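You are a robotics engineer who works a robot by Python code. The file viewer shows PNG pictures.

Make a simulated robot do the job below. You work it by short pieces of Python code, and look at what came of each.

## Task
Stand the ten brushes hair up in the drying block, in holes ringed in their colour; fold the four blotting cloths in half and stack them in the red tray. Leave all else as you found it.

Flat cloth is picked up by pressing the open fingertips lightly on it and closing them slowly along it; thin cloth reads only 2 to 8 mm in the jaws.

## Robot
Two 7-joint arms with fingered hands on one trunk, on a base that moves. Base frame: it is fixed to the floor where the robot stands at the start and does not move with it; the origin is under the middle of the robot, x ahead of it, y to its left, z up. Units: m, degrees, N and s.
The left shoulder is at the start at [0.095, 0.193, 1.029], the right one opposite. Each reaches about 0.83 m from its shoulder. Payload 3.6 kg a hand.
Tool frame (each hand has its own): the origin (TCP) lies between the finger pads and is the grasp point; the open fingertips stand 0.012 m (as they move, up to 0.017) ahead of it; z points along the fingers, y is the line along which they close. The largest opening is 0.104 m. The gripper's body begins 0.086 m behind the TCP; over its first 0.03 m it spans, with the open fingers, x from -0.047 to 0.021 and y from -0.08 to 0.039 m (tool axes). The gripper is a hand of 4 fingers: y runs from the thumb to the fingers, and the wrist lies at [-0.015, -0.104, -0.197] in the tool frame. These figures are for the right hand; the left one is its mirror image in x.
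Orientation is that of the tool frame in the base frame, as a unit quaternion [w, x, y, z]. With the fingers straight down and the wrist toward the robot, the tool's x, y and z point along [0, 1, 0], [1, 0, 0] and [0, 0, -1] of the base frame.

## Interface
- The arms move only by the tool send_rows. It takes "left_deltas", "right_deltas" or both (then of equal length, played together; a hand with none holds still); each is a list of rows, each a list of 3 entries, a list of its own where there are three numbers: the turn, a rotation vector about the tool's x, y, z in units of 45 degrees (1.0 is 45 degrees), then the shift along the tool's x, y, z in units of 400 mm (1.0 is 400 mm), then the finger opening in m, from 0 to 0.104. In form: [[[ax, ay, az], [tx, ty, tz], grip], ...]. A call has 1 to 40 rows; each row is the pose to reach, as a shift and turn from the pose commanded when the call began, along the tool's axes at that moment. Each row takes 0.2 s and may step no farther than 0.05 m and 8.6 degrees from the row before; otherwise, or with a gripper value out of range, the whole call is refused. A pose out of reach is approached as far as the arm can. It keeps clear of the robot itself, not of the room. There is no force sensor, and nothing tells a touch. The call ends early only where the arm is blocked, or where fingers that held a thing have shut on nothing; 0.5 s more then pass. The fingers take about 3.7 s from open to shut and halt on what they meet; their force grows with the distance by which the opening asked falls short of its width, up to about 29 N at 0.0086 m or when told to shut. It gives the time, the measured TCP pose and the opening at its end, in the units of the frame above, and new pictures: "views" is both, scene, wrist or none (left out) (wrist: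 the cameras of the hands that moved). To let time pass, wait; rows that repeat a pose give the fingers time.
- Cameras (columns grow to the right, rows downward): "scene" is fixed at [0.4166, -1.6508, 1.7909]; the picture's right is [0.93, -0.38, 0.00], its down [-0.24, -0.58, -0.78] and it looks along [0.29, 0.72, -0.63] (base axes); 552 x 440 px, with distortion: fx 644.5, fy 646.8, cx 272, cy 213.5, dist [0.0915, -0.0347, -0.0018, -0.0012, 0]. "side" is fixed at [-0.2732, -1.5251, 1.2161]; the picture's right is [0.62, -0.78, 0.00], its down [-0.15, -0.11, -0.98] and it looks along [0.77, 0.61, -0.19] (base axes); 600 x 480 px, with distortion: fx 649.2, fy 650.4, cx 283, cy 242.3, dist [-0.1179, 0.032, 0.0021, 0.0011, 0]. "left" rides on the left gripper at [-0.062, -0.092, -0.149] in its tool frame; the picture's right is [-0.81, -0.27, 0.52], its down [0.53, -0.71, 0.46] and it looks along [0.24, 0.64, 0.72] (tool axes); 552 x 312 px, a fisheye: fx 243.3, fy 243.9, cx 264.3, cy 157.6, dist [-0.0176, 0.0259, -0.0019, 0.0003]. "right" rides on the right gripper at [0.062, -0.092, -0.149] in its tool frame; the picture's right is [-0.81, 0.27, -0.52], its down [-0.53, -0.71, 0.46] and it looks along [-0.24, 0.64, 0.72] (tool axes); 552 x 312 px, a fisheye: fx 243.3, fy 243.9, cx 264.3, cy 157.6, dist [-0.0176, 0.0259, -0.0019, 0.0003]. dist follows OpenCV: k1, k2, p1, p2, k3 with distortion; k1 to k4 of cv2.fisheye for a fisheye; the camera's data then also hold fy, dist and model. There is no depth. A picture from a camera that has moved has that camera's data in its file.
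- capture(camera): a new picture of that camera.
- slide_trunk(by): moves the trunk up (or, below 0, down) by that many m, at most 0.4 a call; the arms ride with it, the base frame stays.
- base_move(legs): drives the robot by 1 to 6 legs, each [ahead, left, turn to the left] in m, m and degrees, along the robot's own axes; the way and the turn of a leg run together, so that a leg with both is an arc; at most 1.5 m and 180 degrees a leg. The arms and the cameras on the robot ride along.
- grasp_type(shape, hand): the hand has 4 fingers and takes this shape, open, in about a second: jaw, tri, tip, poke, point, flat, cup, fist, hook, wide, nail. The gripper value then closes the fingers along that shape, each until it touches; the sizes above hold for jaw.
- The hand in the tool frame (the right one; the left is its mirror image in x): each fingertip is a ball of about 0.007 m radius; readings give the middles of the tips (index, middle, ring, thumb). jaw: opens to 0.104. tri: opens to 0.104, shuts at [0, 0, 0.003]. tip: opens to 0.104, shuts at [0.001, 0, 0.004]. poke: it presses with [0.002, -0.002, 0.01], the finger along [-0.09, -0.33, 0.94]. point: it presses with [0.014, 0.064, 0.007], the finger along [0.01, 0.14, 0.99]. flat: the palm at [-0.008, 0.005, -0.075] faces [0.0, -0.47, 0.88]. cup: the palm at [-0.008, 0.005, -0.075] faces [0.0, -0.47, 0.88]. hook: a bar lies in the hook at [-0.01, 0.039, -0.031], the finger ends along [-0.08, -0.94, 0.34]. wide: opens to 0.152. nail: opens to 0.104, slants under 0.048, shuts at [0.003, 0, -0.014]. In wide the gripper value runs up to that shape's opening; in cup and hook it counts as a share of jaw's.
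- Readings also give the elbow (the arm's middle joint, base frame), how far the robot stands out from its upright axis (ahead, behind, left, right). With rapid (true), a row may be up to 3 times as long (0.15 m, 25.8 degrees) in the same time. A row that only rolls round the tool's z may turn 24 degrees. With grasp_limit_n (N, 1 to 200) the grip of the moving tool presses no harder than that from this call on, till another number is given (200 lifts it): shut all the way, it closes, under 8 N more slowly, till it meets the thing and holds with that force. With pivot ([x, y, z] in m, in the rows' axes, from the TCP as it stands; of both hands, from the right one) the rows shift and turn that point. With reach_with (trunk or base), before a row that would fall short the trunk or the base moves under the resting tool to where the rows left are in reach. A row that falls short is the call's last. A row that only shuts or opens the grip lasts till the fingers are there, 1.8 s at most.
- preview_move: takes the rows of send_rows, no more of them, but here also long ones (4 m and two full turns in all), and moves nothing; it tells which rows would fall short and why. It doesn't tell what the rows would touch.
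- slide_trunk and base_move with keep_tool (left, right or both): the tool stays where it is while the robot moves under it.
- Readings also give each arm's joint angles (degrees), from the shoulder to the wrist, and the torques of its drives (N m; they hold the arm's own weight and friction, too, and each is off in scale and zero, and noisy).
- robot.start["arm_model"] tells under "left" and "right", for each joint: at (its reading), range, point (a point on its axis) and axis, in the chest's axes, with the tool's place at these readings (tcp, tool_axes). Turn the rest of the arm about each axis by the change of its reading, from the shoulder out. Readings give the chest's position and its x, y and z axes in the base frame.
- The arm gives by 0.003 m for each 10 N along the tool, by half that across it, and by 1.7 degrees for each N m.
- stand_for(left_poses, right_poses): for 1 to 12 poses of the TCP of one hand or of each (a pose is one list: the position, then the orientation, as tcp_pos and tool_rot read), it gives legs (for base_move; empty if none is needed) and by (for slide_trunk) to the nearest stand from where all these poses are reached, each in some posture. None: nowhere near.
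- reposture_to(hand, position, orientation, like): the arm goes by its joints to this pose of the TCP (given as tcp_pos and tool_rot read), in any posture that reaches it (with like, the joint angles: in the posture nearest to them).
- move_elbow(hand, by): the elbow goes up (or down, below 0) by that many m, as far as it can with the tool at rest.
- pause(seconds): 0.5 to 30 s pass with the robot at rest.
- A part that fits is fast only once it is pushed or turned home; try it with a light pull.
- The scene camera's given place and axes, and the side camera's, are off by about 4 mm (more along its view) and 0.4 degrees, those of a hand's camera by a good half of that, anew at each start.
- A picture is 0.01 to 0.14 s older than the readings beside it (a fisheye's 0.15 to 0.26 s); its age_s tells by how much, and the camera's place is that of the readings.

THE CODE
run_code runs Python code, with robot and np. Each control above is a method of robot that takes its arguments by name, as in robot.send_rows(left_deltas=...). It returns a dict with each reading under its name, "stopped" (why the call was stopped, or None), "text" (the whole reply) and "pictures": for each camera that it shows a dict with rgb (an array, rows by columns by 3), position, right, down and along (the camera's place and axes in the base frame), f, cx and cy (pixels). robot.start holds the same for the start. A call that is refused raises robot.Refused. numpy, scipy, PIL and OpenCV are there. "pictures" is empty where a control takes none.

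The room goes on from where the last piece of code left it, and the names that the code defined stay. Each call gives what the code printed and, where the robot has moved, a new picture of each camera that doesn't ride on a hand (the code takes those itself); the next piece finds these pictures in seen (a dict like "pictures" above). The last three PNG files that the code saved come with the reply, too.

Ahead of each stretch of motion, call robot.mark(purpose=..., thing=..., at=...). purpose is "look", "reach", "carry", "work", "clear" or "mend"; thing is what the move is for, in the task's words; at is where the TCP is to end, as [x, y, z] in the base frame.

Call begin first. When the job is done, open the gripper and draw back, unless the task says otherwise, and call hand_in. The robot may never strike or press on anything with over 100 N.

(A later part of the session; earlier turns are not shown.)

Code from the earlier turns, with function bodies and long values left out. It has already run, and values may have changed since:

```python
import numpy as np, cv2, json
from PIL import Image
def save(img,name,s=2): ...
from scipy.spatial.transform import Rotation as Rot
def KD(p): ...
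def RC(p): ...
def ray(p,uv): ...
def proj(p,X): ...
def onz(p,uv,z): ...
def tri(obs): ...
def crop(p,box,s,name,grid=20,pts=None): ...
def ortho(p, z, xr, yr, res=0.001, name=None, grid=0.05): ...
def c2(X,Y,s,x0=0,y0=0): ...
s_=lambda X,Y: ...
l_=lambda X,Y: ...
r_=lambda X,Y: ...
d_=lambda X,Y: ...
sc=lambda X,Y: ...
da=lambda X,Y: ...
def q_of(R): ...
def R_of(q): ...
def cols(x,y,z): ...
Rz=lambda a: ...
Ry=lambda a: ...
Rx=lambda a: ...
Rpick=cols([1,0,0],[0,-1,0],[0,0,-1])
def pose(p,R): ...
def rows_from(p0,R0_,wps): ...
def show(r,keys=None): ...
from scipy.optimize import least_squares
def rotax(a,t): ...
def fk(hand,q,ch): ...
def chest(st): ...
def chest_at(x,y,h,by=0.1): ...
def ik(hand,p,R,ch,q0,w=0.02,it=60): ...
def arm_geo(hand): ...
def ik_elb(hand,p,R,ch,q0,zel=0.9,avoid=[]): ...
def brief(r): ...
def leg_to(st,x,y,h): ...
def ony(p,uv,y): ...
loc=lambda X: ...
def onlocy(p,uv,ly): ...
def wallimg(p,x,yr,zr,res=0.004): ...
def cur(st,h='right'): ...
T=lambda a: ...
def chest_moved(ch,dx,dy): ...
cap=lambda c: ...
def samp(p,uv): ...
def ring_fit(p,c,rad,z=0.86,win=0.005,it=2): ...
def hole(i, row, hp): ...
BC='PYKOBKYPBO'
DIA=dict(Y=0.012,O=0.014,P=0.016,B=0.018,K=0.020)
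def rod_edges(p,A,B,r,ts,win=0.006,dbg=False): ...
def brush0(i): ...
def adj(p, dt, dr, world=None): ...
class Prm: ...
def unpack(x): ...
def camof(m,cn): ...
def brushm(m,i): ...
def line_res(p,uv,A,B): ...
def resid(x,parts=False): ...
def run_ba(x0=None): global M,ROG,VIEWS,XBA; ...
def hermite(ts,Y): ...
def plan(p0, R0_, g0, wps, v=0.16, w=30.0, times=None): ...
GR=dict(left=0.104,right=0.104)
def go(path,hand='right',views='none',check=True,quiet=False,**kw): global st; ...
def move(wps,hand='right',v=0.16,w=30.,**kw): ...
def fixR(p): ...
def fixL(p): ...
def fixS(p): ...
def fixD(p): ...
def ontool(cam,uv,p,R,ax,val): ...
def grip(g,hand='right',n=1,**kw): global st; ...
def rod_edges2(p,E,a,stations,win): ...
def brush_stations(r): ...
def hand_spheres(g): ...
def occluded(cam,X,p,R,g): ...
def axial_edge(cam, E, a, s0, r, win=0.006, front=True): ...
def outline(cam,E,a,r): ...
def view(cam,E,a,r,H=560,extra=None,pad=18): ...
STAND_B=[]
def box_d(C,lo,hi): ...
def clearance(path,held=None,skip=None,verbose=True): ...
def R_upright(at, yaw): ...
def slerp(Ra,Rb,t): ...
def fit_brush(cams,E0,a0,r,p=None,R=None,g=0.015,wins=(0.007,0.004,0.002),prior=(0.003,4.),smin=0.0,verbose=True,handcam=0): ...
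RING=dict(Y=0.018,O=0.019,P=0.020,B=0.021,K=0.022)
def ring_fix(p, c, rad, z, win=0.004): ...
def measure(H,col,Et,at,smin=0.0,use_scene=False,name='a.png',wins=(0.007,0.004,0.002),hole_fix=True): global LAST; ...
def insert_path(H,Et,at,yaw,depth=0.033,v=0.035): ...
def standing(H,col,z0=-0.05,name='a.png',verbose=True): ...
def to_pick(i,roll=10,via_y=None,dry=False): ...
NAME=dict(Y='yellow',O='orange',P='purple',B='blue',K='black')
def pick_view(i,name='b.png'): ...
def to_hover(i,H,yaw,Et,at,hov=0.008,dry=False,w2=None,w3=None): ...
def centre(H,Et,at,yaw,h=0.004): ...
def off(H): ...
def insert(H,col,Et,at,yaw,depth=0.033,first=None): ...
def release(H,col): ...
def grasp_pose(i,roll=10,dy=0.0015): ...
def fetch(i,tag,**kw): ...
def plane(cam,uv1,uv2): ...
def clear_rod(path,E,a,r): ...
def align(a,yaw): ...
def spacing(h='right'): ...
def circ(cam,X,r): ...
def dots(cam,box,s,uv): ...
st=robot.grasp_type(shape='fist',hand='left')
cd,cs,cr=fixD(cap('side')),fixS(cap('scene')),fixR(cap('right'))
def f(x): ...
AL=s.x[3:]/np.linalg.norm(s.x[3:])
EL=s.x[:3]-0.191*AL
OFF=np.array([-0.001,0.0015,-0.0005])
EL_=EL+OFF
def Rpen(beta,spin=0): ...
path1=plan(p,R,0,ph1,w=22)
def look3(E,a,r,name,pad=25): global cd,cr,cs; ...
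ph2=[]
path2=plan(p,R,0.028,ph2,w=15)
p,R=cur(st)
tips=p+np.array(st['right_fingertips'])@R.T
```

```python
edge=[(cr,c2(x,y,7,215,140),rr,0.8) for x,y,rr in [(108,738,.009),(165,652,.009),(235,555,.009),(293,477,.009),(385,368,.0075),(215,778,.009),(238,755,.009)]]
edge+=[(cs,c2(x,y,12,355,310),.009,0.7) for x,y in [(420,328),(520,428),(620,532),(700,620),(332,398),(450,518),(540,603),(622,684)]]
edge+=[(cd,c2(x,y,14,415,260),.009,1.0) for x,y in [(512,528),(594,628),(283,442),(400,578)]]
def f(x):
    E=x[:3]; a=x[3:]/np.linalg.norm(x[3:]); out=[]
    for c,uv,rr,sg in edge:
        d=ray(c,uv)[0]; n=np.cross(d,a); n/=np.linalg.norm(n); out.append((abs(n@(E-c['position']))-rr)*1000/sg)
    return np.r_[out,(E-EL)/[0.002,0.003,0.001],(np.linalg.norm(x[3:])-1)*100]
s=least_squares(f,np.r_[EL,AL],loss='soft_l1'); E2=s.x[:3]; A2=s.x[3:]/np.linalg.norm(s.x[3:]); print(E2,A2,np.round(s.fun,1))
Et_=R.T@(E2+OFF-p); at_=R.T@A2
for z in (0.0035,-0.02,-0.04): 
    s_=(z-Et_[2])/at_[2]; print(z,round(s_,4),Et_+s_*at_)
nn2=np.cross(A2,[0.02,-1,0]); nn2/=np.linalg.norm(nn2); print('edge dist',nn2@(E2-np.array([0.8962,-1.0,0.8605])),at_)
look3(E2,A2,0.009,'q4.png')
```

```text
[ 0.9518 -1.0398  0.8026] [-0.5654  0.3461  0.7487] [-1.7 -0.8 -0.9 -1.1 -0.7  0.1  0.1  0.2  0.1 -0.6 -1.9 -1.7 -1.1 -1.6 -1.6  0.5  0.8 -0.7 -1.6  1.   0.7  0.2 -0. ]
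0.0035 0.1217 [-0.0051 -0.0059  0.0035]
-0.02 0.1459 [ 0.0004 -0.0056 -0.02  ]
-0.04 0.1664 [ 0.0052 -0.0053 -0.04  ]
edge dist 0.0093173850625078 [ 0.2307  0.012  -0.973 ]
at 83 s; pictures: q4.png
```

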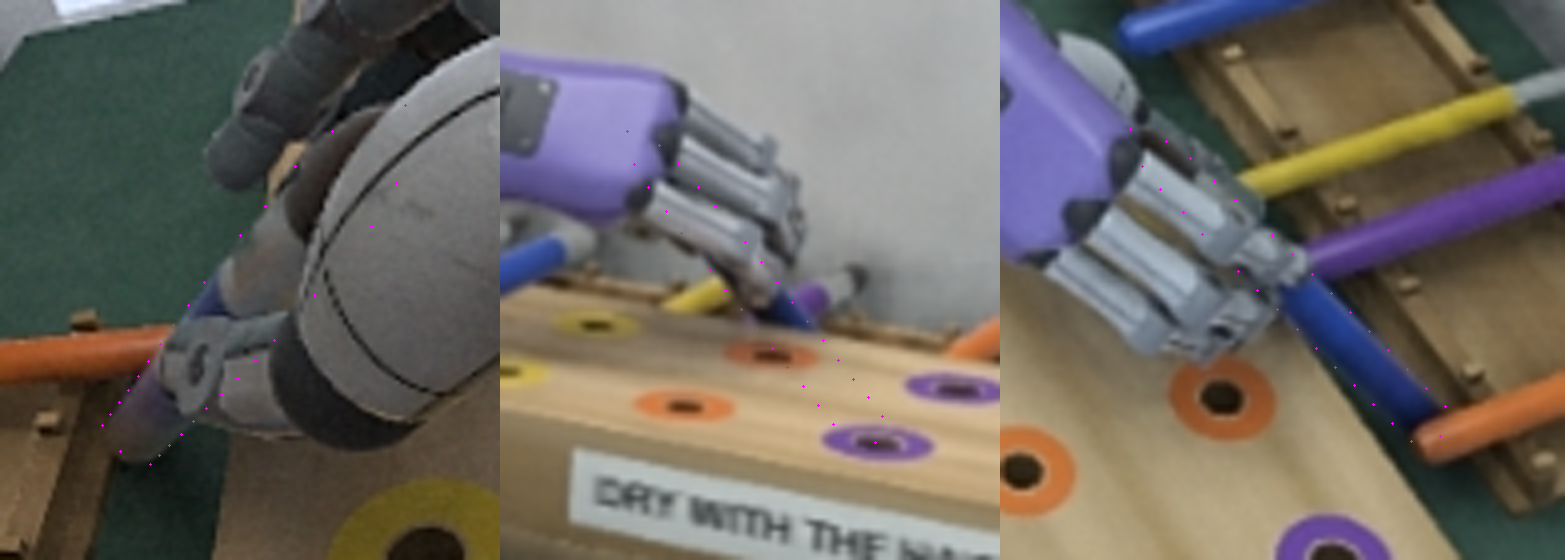

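```python
p,R=cur(st); pt=p+R@np.array([-0.0043,-0.001,0]); clearance([(pt,R,0.02)])
move([(pt,R,0.028,0.015)])
grip(0.0,grasp_limit_n=10); print(spacing())
look3(E2,A2,0.009,'q5.png')
```

```text
clear mm: {'hand-block': (9, 0)}
n 3 t 83.8 stop None pos [ 0.8792 -0.9991  0.8971] err mm [ 0.4  0.3 -0.1] deg [-0.02 -0.05 -0.01] open 0.027 q [-4.8, 12.6, 28.0, 114.3, 132.1, 76.1, -48.4] elb [0.464, -0.875, 0.965] chest z 1.2573
grip t 85.5 None 0.0054 [[0.0069, 0.0098, 0.0044], [-0.0113, 0.0109, 0.0034], [-0.0267, 0.0034, -0.0001], [-0.0014, -0.0138, 0.0026]] [0.8792, -0.999, 0.8973]
0.0236
at 86 s; pictures: scene, side, q5.png
```

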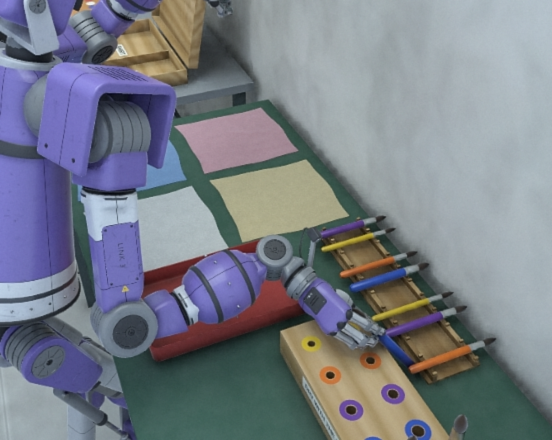

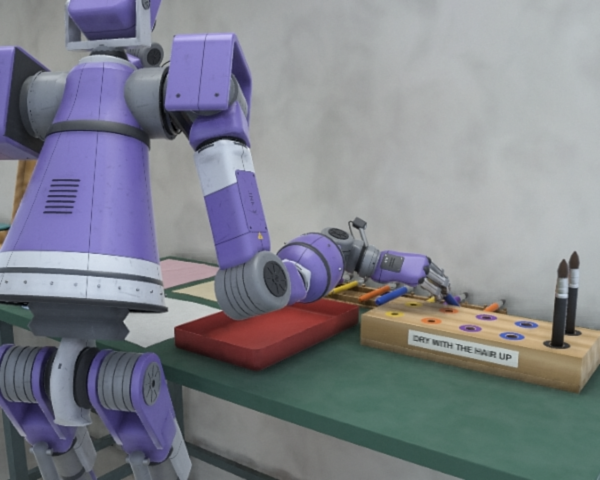

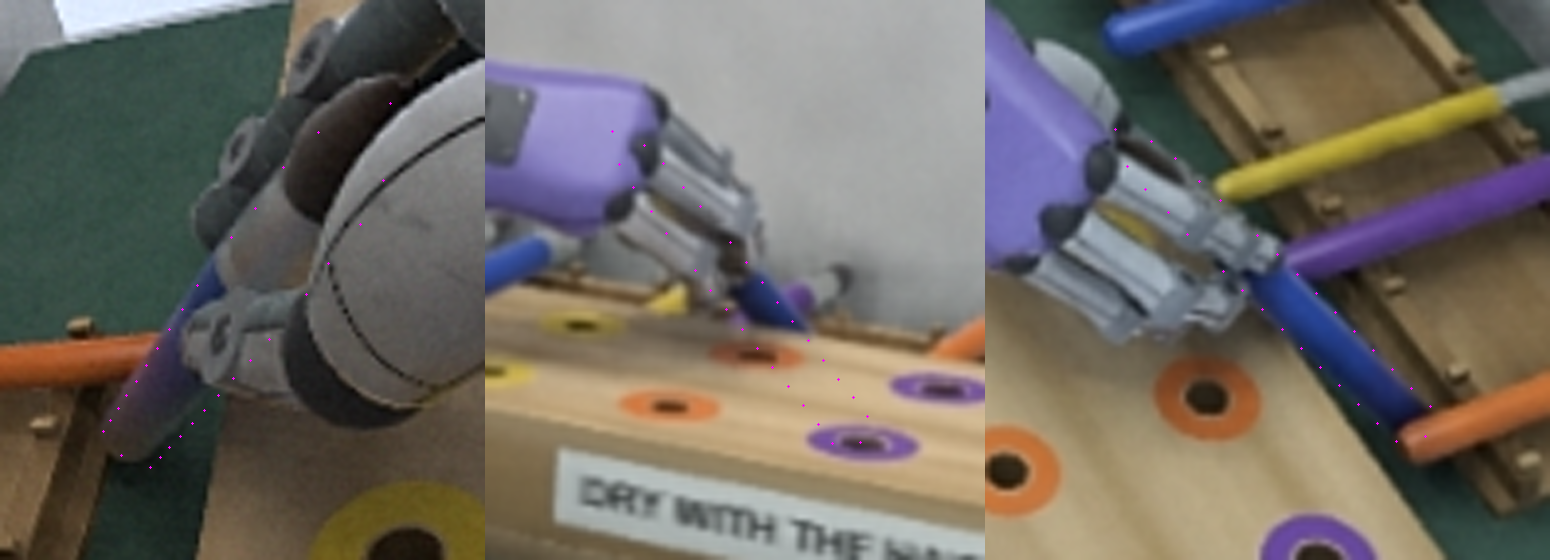

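```python
def R_pen(at,yaw):
    B=Rz(yaw)@Rpick; v=B@(at/np.linalg.norm(at)); ax=np.cross(v,[0,0,1.]); return Rot.from_rotvec(ax/np.linalg.norm(ax)*np.arccos(v[2])).as_matrix()@B
p,R=cur(st); G=np.array([-0.002,-0.002,0.0035]); Et=R.T@(E2+OFF-p); at=(G-Et)/np.linalg.norm(G-Et); print(Et,at)
H=hole(3,1,M.hp); YAW=-20; Rh=R_pen(at,YAW); ph=H+OFF+[0,0,0.015]-Rh@Et; aw=R@at
wps=[(p+0.03*aw+[0,0,0.006],R,0,0.04),(p+0.06*aw+[0,0,0.05],slerp(R,Rh,0.15),0,0.08),(np.array([0.855,-1.10,1.015]),slerp(R,Rh,0.8),0,0.1),(ph,Rh,0,0.08)]
path=plan(p,R,0,wps,w=22); print(len(path)); b=clearance(path[2:],(Et,at,0.009))
print([np.round(pp_+RR@Et,3) for pp_,RR,g in path[::2]])
robot.mark(purpose="mend",thing="blue brush",at=[float(k) for k in ph-[0,0,0.055]])
go(path); print(st['right_fingertips'])
p,R=cur(st); look3(p+R@Et-OFF,R@at,0.009,'r1.png',pad=30)
```

```text
[-0.0293 -0.0059  0.1218] [ 0.2251  0.0322 -0.9738]
22
 clear mm: {'hand-block': (20, 0), 'hand-st0': (27, 19), 'brush-block': (-6, 0)}
[array([ 0.95 , -1.038,  0.804]), array([ 0.943, -1.034,  0.814]), array([ 0.934, -1.029,  0.83 ]), array([ 0.922, -1.022,  0.857]), array([ 0.908, -1.015,  0.886]), array([ 0.899, -1.023,  0.892]), array([ 0.885, -1.056,  0.891]), array([ 0.873, -1.094,  0.891]), array([ 0.866, -1.125,  0.889]), array([ 0.862, -1.156,  0.883]), array([ 0.859, -1.178,  0.877])]
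n 22 t 90.4 stop None pos [ 0.8589 -1.1855  1.    ] err mm [-0.4 -1.4 -1.2] deg [ 0.22  0.04 -0.16] open 0.0056 q [43.8, 32.3, 72.4, 92.7, 138.1, 94.2, -131.2] elb [0.701, -0.865, 1.027] chest z 1.2572
[[0.0065, 0.01, 0.0049], [-0.0113, 0.0109, 0.0034], [-0.0267, 0.0034, -0.0001], [0.0001, -0.0134, 0.0031]]
at 90 s; pictures: scene, side, r1.png
```

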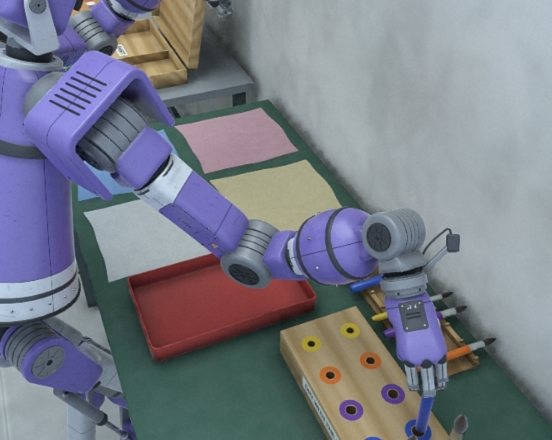

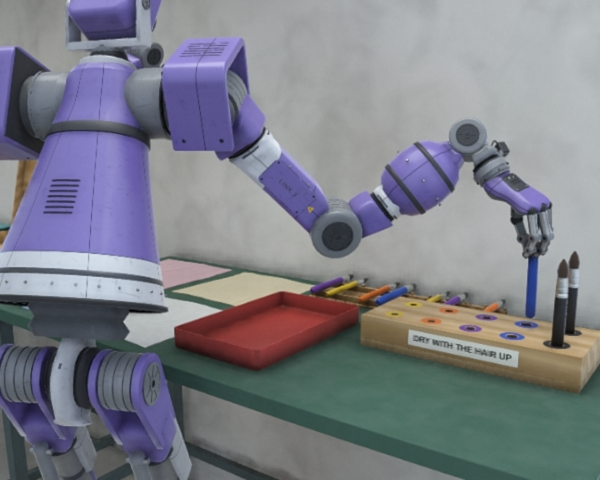

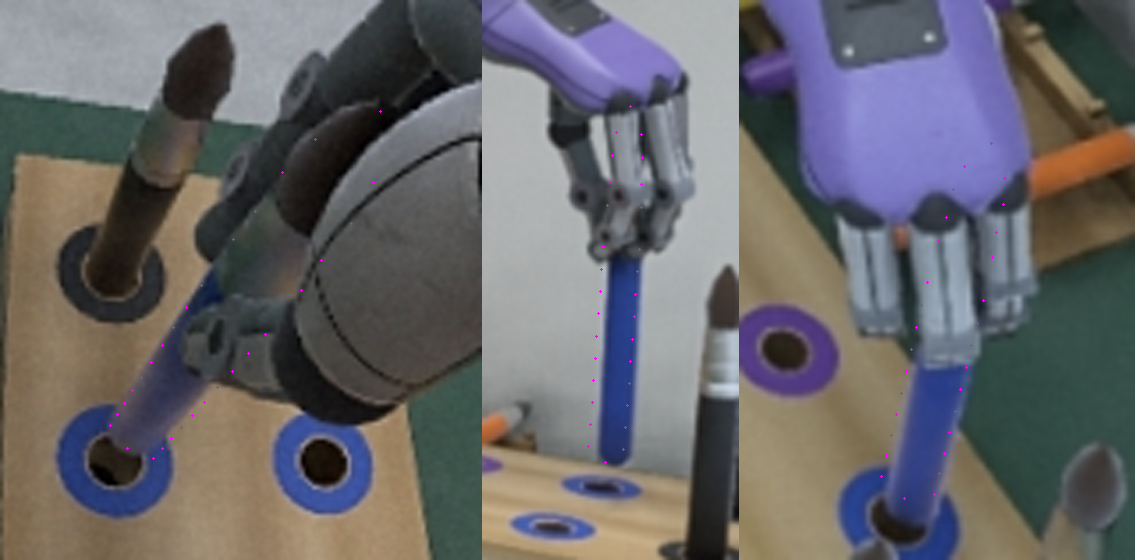

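```python
def fit_line(camst,E0,a0,r,wins=(0.007,0.003,0.002)):
    E,a=np.array(E0,float),np.array(a0,float)
    for win in wins:
        obs=[]
        for cam,ss in camst:
            o=[k for k in rod_edges(cam,E,E+a,r,ss,win=win) if abs(k[2]-2*r)<0.0028]
            if o: obs.append((cam,np.array([k[0] for k in o])))
        def f(x,parts=False):
            e=np.r_[x[:2],E[2]]; aa=np.r_[x[2:],1.]; out=[line_res(c,uv,e,e+0.1*aa)/0.3 for c,uv in obs]
            return out if parts else np.concatenate(out)
        x=least_squares(f,np.r_[E[:2],a[:2]/a[2]],loss='soft_l1',x_scale=[.001,.001,.01,.01]).x; E=np.r_[x[:2],E[2]]; a=np.r_[x[2:],1.]; a/=np.linalg.norm(a)
    print(' n/res',[(len(k),round(float(np.median(np.abs(k)))*0.3,2)) for k in f(x,True)]); return E,a
def measure_pen(H,col,Et,at,name,smin=0.012):
    global LAST
    p,R=cur(st); cd,cs,cr=fixD(cap('side')),fixS(cap('scene')),fixR(cap('right')); r=DIA[col]/2
    o=ring_fix(cr,H,RING[col],H[2]); print(' hole in hand cam',np.round((o[0]-H)*1000,1),round(o[1],4)); cr['position']=cr['position']+H-o[0]
    E,a=fit_line([(cr,np.arange(smin,0.06,0.005)),(cd,np.arange(smin,0.11,0.006)),(cs,np.arange(smin+0.01,0.095,0.006))],p+R@Et,R@at,r)
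    X=E+a*(H[2]-E[2])/a[2]; print(' end-hole',np.round((E-H)*1000,1),'axis at hole',np.round((X-H)[:2]*1000,1),'lean',np.round(np.degrees(a[:2]),1))
    Image.fromarray(np.hstack([view(c,E,a,r,extra=[H]) for c in (cr,cd,cs)])).save(name); LAST=dict(E=E,a=a)
    return R.T@(E-p),R.T@a
Et,at=measure_pen(H,'B',Et,at,'r2.png'); print(Et,at)
```

```text
hole in hand cam [ 0.7 -0.   0. ] 0.0209
 n/res [(10, 0.4), (17, 0.04), (13, 0.18)]
 end-hole [-5.5 -7.5 13.3] axis at hole [-6.3 -8. ] lean [3.3 1.9]
[-0.0303  0.003   0.1218] [ 0.2648 -0.0233 -0.964 ]
at 90 s; pictures: r2.png
```

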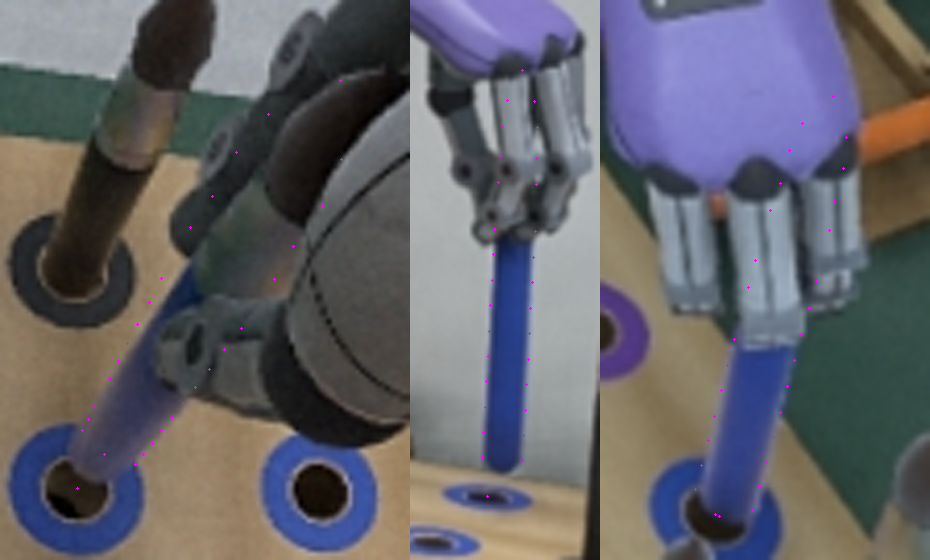

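```python
at=(G-Et)/np.linalg.norm(G-Et); print(at)
Rh=R_pen(at,YAW); move([(H+[0,0,0.004]-Rh@Et,Rh,0,0.03)])
Et,at2=measure_pen(H,'B',Et,at,'r3.png'); print(Et,at2,(G-Et)/np.linalg.norm(G-Et))
c=cap('right'); a1=crop(c,(205,225,265,285),9,None); a2=crop(cap('side'),(505,295,550,340),12,None); a3=crop(cap('scene'),(395,395,440,440),12,None)
Image.fromarray(np.hstack([a1,a2,a3])).save('r4.png')
```

```text
[ 0.2324 -0.0415 -0.9717]
n 4 t 91.5 stop None pos [ 0.8601 -1.1856  0.9907] err mm [-0.1  0.2 -0.2] deg [-0.07 -0.12  0.16] open 0.0056 q [44.7, 32.9, 75.1, 91.6, 141.0, 94.4, -132.7] elb [0.704, -0.866, 1.03] chest z 1.2572
 hole in hand cam [1.2 2.2 0. ] 0.0207
 n/res [(10, 0.2), (17, 0.04), (13, 0.5)]
 end-hole [1.9 0.6 3.8] axis at hole [1.9 0.8] lean [ 0.4 -1.9]
[-0.0288  0.0019  0.1222] [ 0.2521 -0.0112 -0.9676] [ 0.2203 -0.0322 -0.9749]
at 92 s; pictures: scene, side, r3.png, r4.png
```

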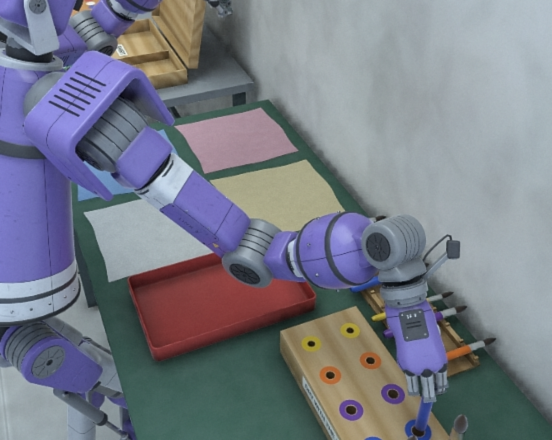

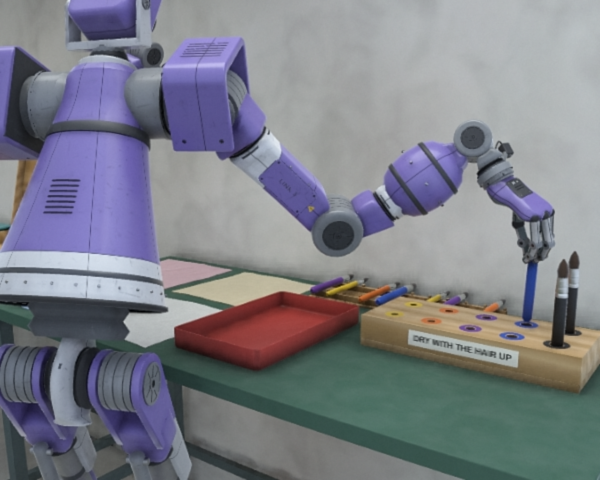

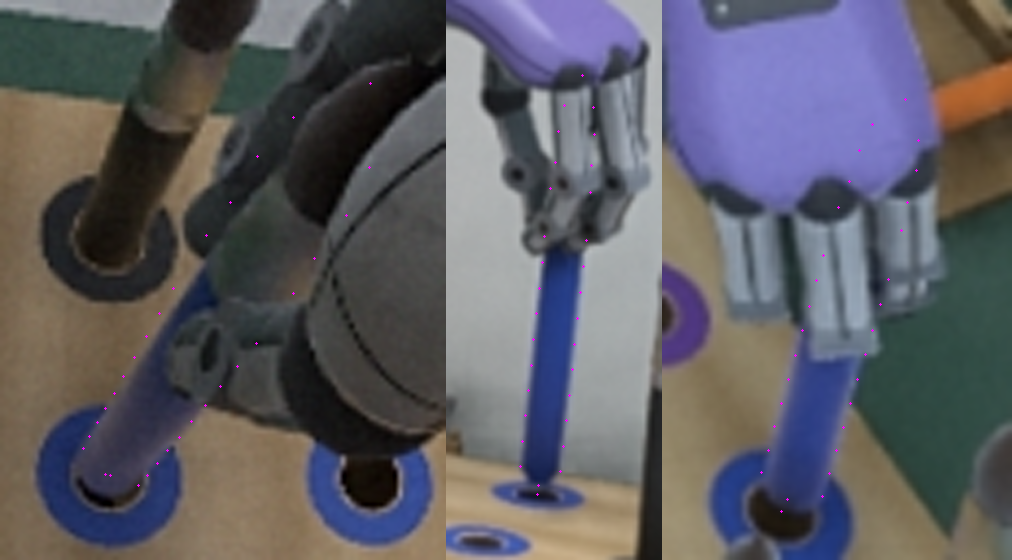

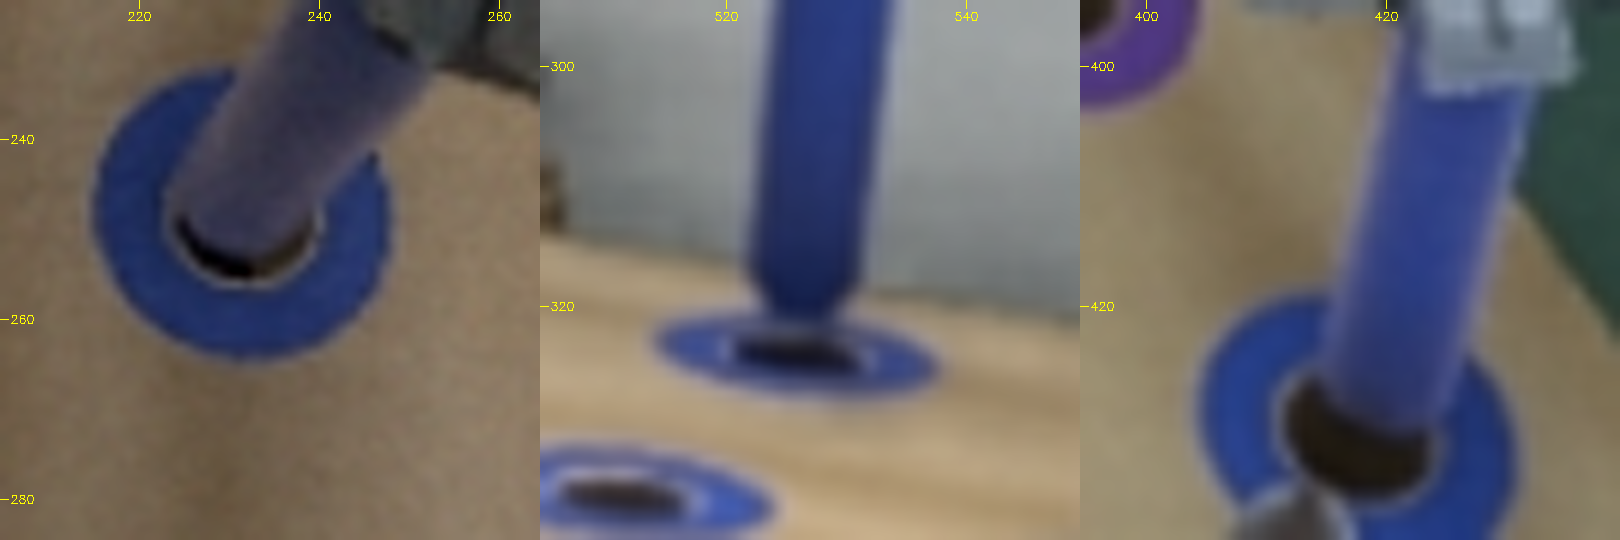

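```python
at=at2; Rh=R_pen(at,YAW); top=H-Rh@Et+[0.0003,0,0]
p,R=cur(st); path=plan(p,R,0,[(top+[0,0,0.002],Rh,0,0.015),(top-[0,0,0.045],Rh,0,0.035)],w=10); clearance(path)
go(path); print(st['right_fingertips'])
p,R=cur(st); look3(p+R@Et,R@at,0.009,'r5.png',pad=30)
```

```text
clear mm: {'hand-st0': (18, 5)}
n 10 t 93.8 stop None pos [ 0.8577 -1.1821  0.9421] err mm [ 0.1 -0.2  0.2] deg [-0.04  0.14  0.02] open 0.0056 q [41.7, 27.0, 77.1, 91.0, 141.2, 86.9, -128.2] elb [0.686, -0.847, 1.008] chest z 1.2572
[[0.0065, 0.01, 0.0049], [-0.0113, 0.0109, 0.0034], [-0.0267, 0.0034, -0.0001], [0.0001, -0.0134, 0.0031]]
at 94 s; pictures: scene, side, r5.png
```

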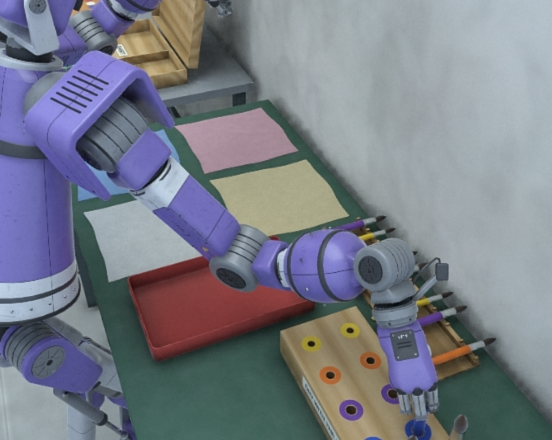

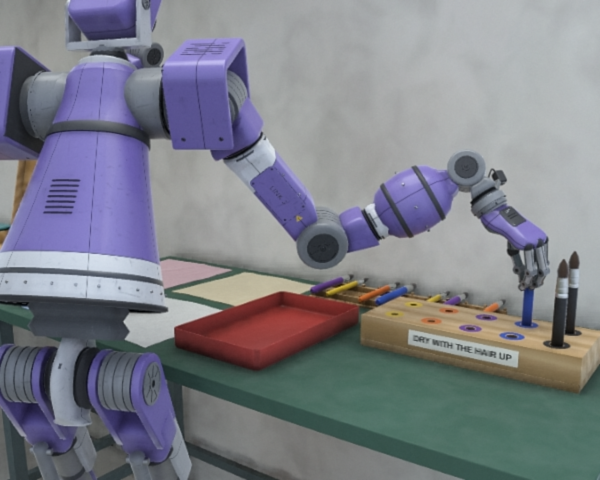

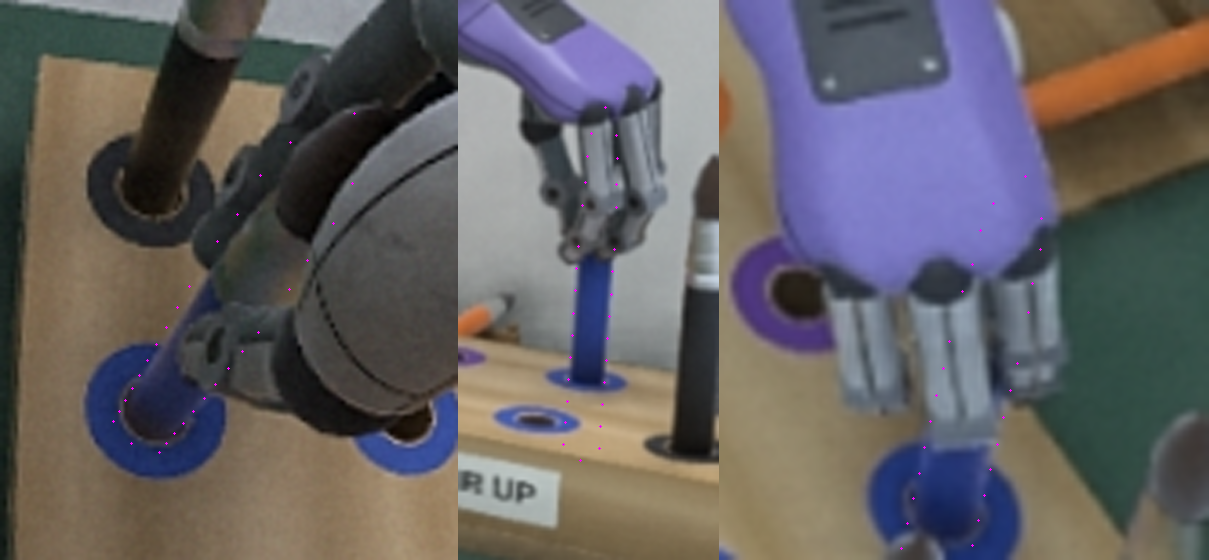

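```python
def grasp_pose(i,roll=10,dy=0.0015,dz=0.0012):
    A,B,r=brushm(M,i); a=(B-A)/np.linalg.norm(B-A)
    return A+0.099*a+np.array([0,dy,dz]),Rz(np.degrees(np.arctan2(a[1],a[0])))@Rx(-roll)@Rpick
def close_on(i,gp,tag):
    global st
    c1=pick_view(i); p,R=cur(st); d=np.array([0,0,gp[2]-p[2]])
    if abs(d[2])>0.0005:
        st=robot.send_rows(right_deltas=rows_from(p,R,[(p+d,R,0.0),(p+d,R,0.0)]),views='none',grasp_limit_n=10); GR['right']=0.0
        print('grip',st['clock'],st['right_fingertips'],st['right_tcp_pos'])
        if spacing()>DIA[BC[i]]+0.014: grip(0.0)
    else: grip(0.0,grasp_limit_n=10)
    c2_=cap('right')
    Image.fromarray(np.hstack([crop(c1,(140,100,400,312),3,None),crop(c2_,(140,100,400,312),3,None)])).save('g%s.png'%tag)
    print('spacing less (d+14mm):',round((spacing()-DIA[BC[i]]-0.014)*1000,1))
robot.mark(purpose="clear",thing="blue brush",at=[0.858,-1.18,1.03])
grip(0.029); p,R=cur(st); gp,gR=grasp_pose(4); g=0.025
wps=[(p+[0,0,0.075],R,0.029,0.1),(np.array([0.89,-1.08,1.025]),slerp(R,gR,0.3),g),(np.array([0.99,-0.87,0.93]),slerp(R,gR,0.9),g),(gp+[0,0.003,0.03],gR,g,0.1),(gp,gR,g,0.05)]
path=plan(p,R,0.029,wps); clearance(path); print(clear_rod(path[:10],H-[0,0,0.051],np.array([0,0,1.]),0.009))
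STAND_B.append((H.copy(),0.009))
robot.mark(purpose="reach",thing="blue brush",at=[float(k) for k in gp])
go(path); print(st['right_fingertips'])
close_on(4,gp,'4')
```

```text
grip t 95.3 None 0.0302 [[0.0056, 0.0225, 0.0045], [-0.0111, 0.022, 0.0032], [-0.0271, 0.0227, -0.0002], [0.0001, -0.0224, 0.0027]] [0.8576, -1.1821, 0.9424]
 clear mm: {'hand-wall': (14, 20), 'hand-st0': (16, 0)}
[  5   5   5  14  15  14  43  74 100 126]
n 24 t 100.4 stop None pos [ 1.0227 -0.8328  0.8329] err mm [0.9 0.3 1.3] deg [ 0.25 -0.23 -0.02] open 0.0238 q [58.2, 4.4, 37.5, 58.6, 114.0, 87.8, -95.6] elb [0.7149, -0.685, 1.023] chest z 1.2571
[[0.0059, 0.0201, 0.0038], [-0.0108, 0.0193, 0.004], [-0.0275, 0.0202, -0.0002], [-0.0003, -0.0201, 0.0034]]
 brush off mm [0.9 0.9 1.8 1.2 1. ]
grip 101.3 [[0.0066, 0.0125, 0.0041], [-0.0109, 0.0128, 0.0039], [-0.0276, 0.0097, 0.0005], [-0.0001, -0.018, 0.0027]] [1.0227, -0.8329, 0.8319]
spacing less (d+14mm): -1.5
at 101 s; pictures: scene, side, g4.png
```

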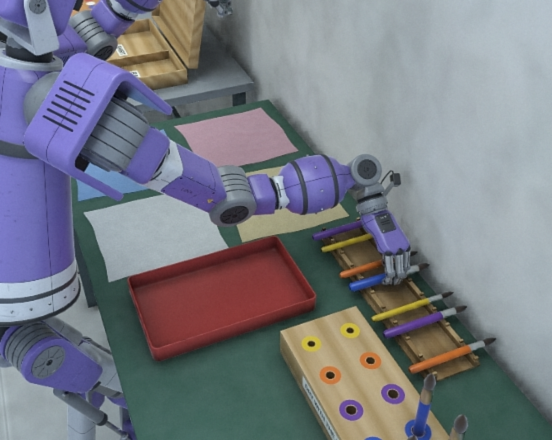

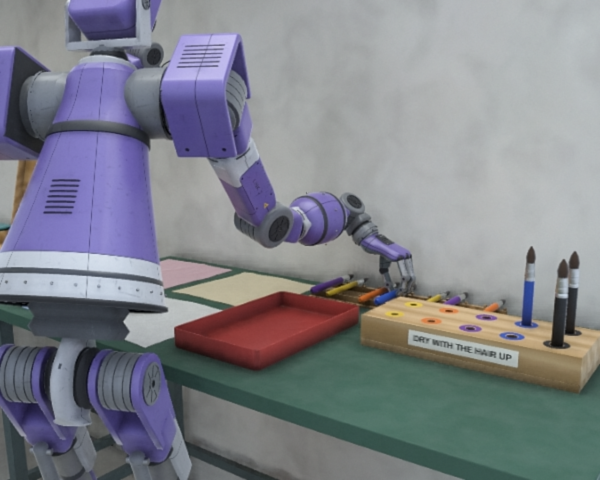

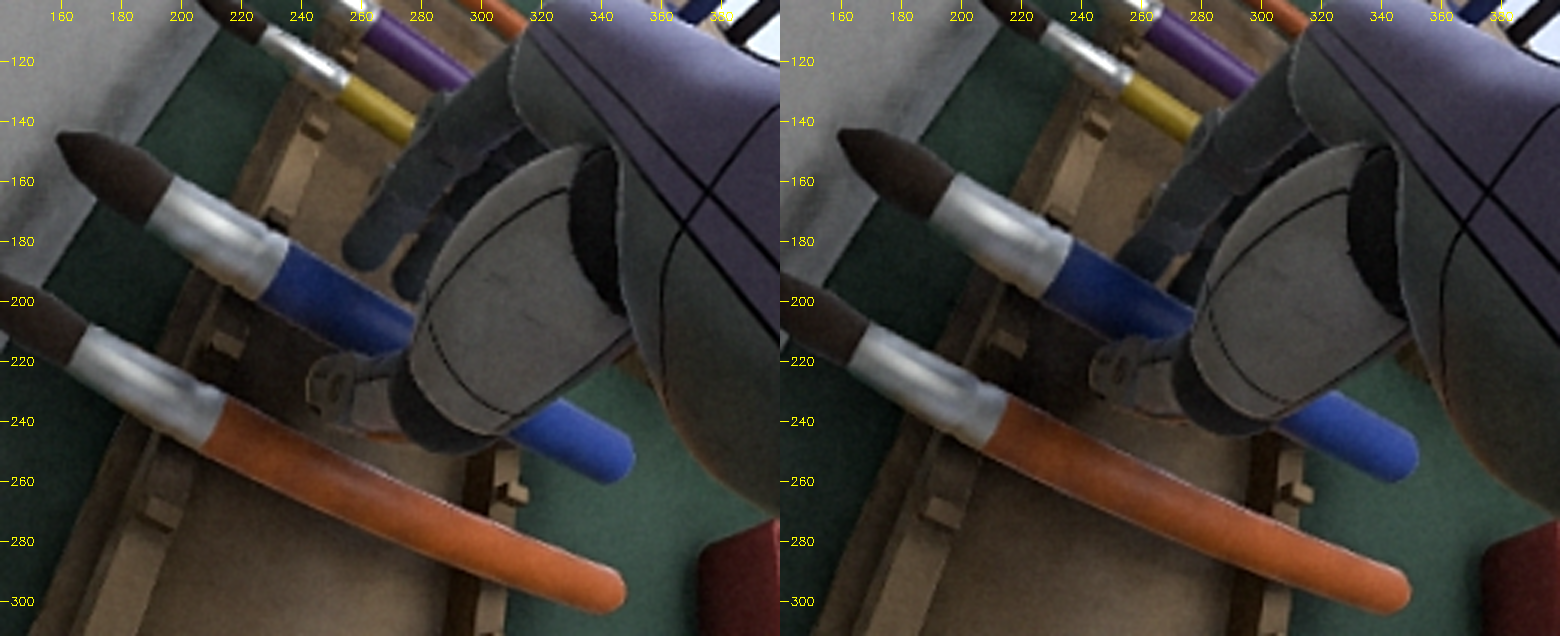

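```python
grip(0.0); c=cap('right'); crop(c,(140,100,400,312),3,'g4b.png'); print((spacing()-0.032)*1000)
```

```text
grip t 101.7 None 0.0116 [[0.0066, 0.0135, 0.0047], [-0.0113, 0.0139, 0.0035], [-0.0283, 0.012, 0.0007], [0.001, -0.0152, 0.0032]] [1.0227, -0.8328, 0.8318]
-3.3000000000000007
at 102 s; pictures: scene, side, g4b.png
```

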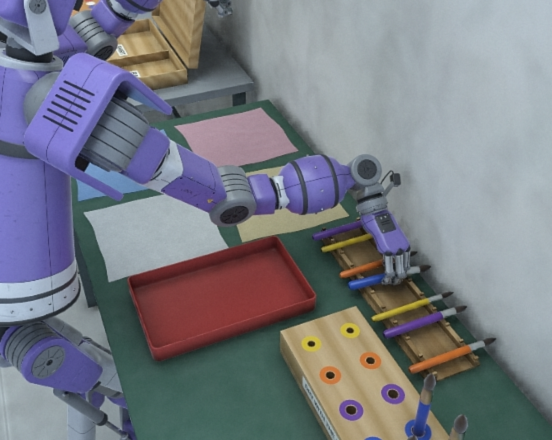

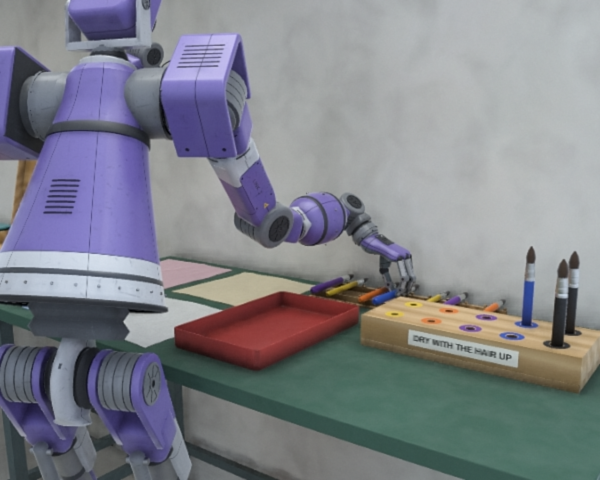

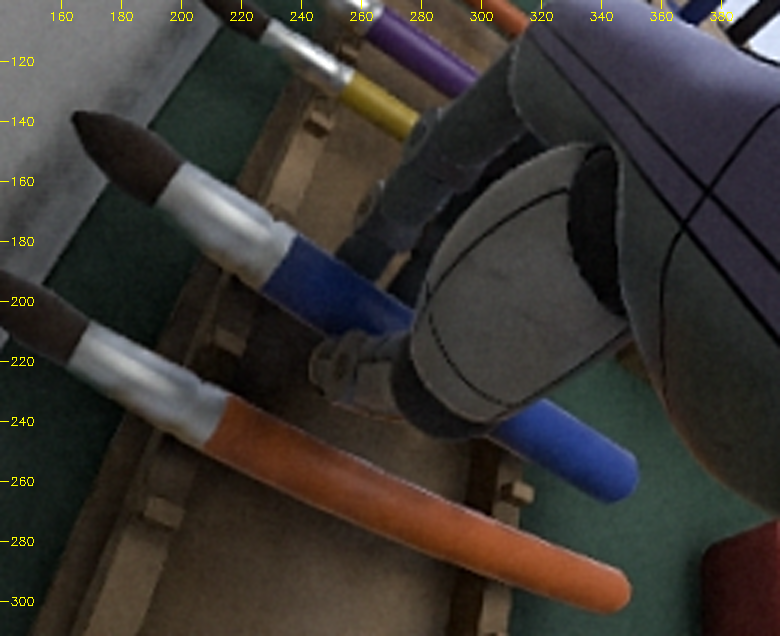

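```python
def to_hover(i,H,yaw,Et,at,hov=0.008,dry=False,w2=None,w3=None):
    p,R=cur(st); r=DIA[BC[i]]/2; Rh=R_upright(at,yaw); ph=H+OFF*[1,1,0]+[0,0,hov]-Rh@Et
    if w2 is None: w2=np.array([0.985,0.88*p[1]+0.12*ph[1],0.935])
    if w3 is None: w3=np.array([0.72*ph[0]+0.28*0.97,0.3*p[1]+0.7*ph[1],0.997])
    wps=[(p+[-0.004,0,0.03],R,0,0.06),(w2,slerp(R,Rh,0.2),0),(w3,slerp(R,Rh,0.75),0),(ph+[0,0.004,0.018],Rh,0),(ph,Rh,0,0.06)]
    path=plan(p,R,0,wps); print('rows',len(path)); b=clearance(path[:-2],(Et,at,r))
    if dry: return path
    assert min(v[0] for v in b.values())>0.008
    robot.mark(purpose="carry",thing=NAME[BC[i]]+" brush",at=[float(k) for k in ph-[0,0,hov+0.033]])
    go(path); print(st['right_fingertips'])
AT0=np.array([0.998,0.05,-0.01]); ET0=np.array([-0.101,-0.006,0.003])
H=hole(3,0,M.hp); YAW=-25
to_hover(4,H,YAW,ET0,AT0)
Et,at=measure(H,'B',ET0,AT0,smin=0.01,name='h4.png')
```

```text
rows 21
 clear mm: {'hand-wall': (14, 0), 'brush-block': (24, 18)}
n 21 t 106.4 stop None pos [ 0.7762 -1.1825  0.9716] err mm [-0.3  1.   1.1] deg [-0.23  0.42  0.07] open 0.0116 q [-29.5, 13.2, 46.6, 105.5, 120.6, 53.6, 13.9] elb [0.372, -0.939, 1.039] chest z 1.2576
[[0.0056, 0.0124, 0.0038], [-0.0113, 0.0139, 0.0035], [-0.027, 0.0099, 0.0], [-0.0002, -0.017, 0.0038]]
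 hole in hand cam [-1.4  1.7  0. ] 0.0208 0.09
 fit n/res px [(16, 0.06), (15, 0.13), (1, 0.02), (1, 0.06)]
 end-hole mm [-2.3  3.2  8.3] axis at hole [-2.6  3.4] lean deg [ 1.5 -1.4] tool [-0.1017 -0.007   0.0022] [0.9975 0.0675 0.0185]
at 106 s; pictures: scene, side, h4.png
```

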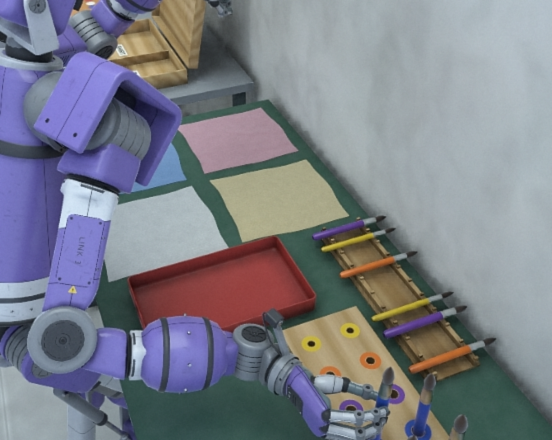

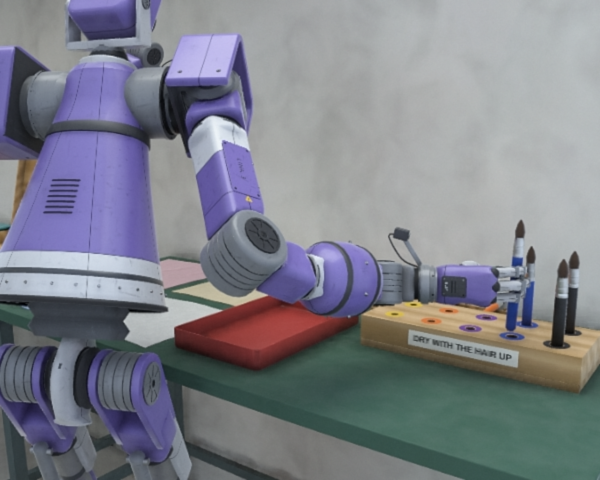

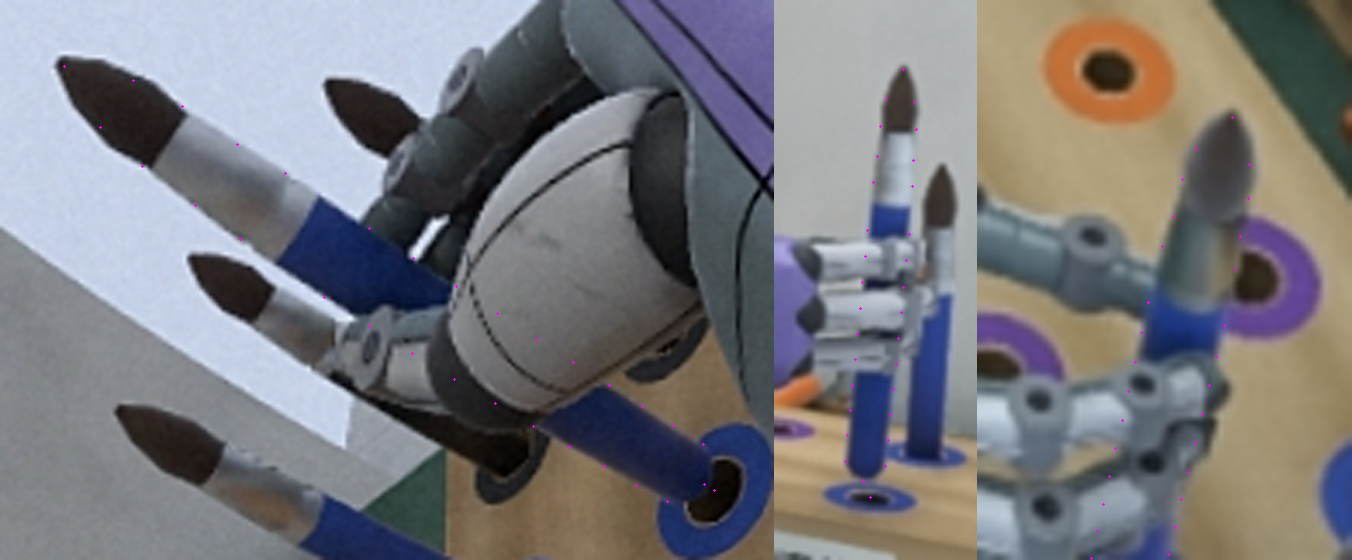

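```python
def close_on(i,gp,tag):
    global st
    c1=pick_view(i); p,R=cur(st); d=np.array([0,0,gp[2]-p[2]])
    if abs(d[2])<0.0005: d*=0
    rows=rows_from(p,R,[(p+d,R,0.0)]*(2 if d[2] else 1))
    if d[2]: rows=rows+rows+rows[:1]
    st=robot.send_rows(right_deltas=rows,views='none',grasp_limit_n=10); GR['right']=0.0
    print('grip',st['clock'],st['right_fingertips'],st['right_tcp_pos'])
    c2_=cap('right')
    Image.fromarray(np.hstack([crop(c1,(140,100,400,312),3,None),crop(c2_,(140,100,400,312),3,None)])).save('g%s.png'%tag)
    print('spacing less (d+14mm):',round((spacing()-DIA[BC[i]]-0.014)*1000,1))
def finish(H,col,Et,at,yaw):
    d=insert(H,col,Et,at,yaw); assert d<-0.028, d
    release(H,col)
finish(H,'B',Et,at,YAW)
to_pick(7); close_on(7,grasp_pose(7)[0],'7')
```

```text
clear mm: {}
n 8 t 108.3 stop None pos [ 0.776  -1.1835  0.9297] err mm [ 0.1 -0.2 -0.5] deg [ 0.17 -0.16  0.11] open 0.0116 q [-24.4, 13.0, 43.3, 95.1, 109.1, 52.7, 25.1] elb [0.388, -0.928, 1.02] chest z 1.2576
 hole in hand cam [-2.1  3.6  0. ] 0.0206 0.07
 fit n/res px [(9, 0.05), (8, 0.08), (1, 0.05), (1, 0.13)]
 end-hole mm [ -0.2   0.2 -33.4] axis at hole [-0.2 -0. ] lean deg [-0.1 -0.3] tool [-0.1016 -0.0068  0.0017] [0.9974 0.0689 0.021 ]
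grip t 109.6 None 0.0276 [[0.0057, 0.023, 0.0038], [-0.0104, 0.0218, 0.0032], [-0.0278, 0.0226, 0.0003], [0.0005, -0.023, 0.003]] [0.776, -1.1835, 0.9299]
rows 24
 clear mm: {'hand-wall': (12, 20), 'hand-st3': (3, 0)}
n 24 t 114.9 stop None pos [ 1.0246 -0.9656  0.8308] err mm [ 0.7 -0.3  0.2] deg [-0.1  -0.15 -0.36] open 0.0212 q [48.7, 24.8, 26.6, 55.8, 139.4, 87.4, -96.1] elb [0.719, -0.799, 1.021] chest z 1.2573
[[0.0063, 0.0185, 0.0043], [-0.0107, 0.0185, 0.0043], [-0.0279, 0.0186, 0.0005], [-0.0001, -0.0197, 0.0036]]
 brush off mm [2.  1.6 2.3 1.8 1.7]
grip 116.2 [[0.0056, 0.0122, 0.0044], [-0.0115, 0.0109, 0.0041], [-0.0274, 0.0079, 0.001], [0.0011, -0.014, 0.0028]] [1.0247, -0.9658, 0.8312]
spacing less (d+14mm): -3.8
at 116 s; pictures: scene, side, a.png, b.png, g7.png
```

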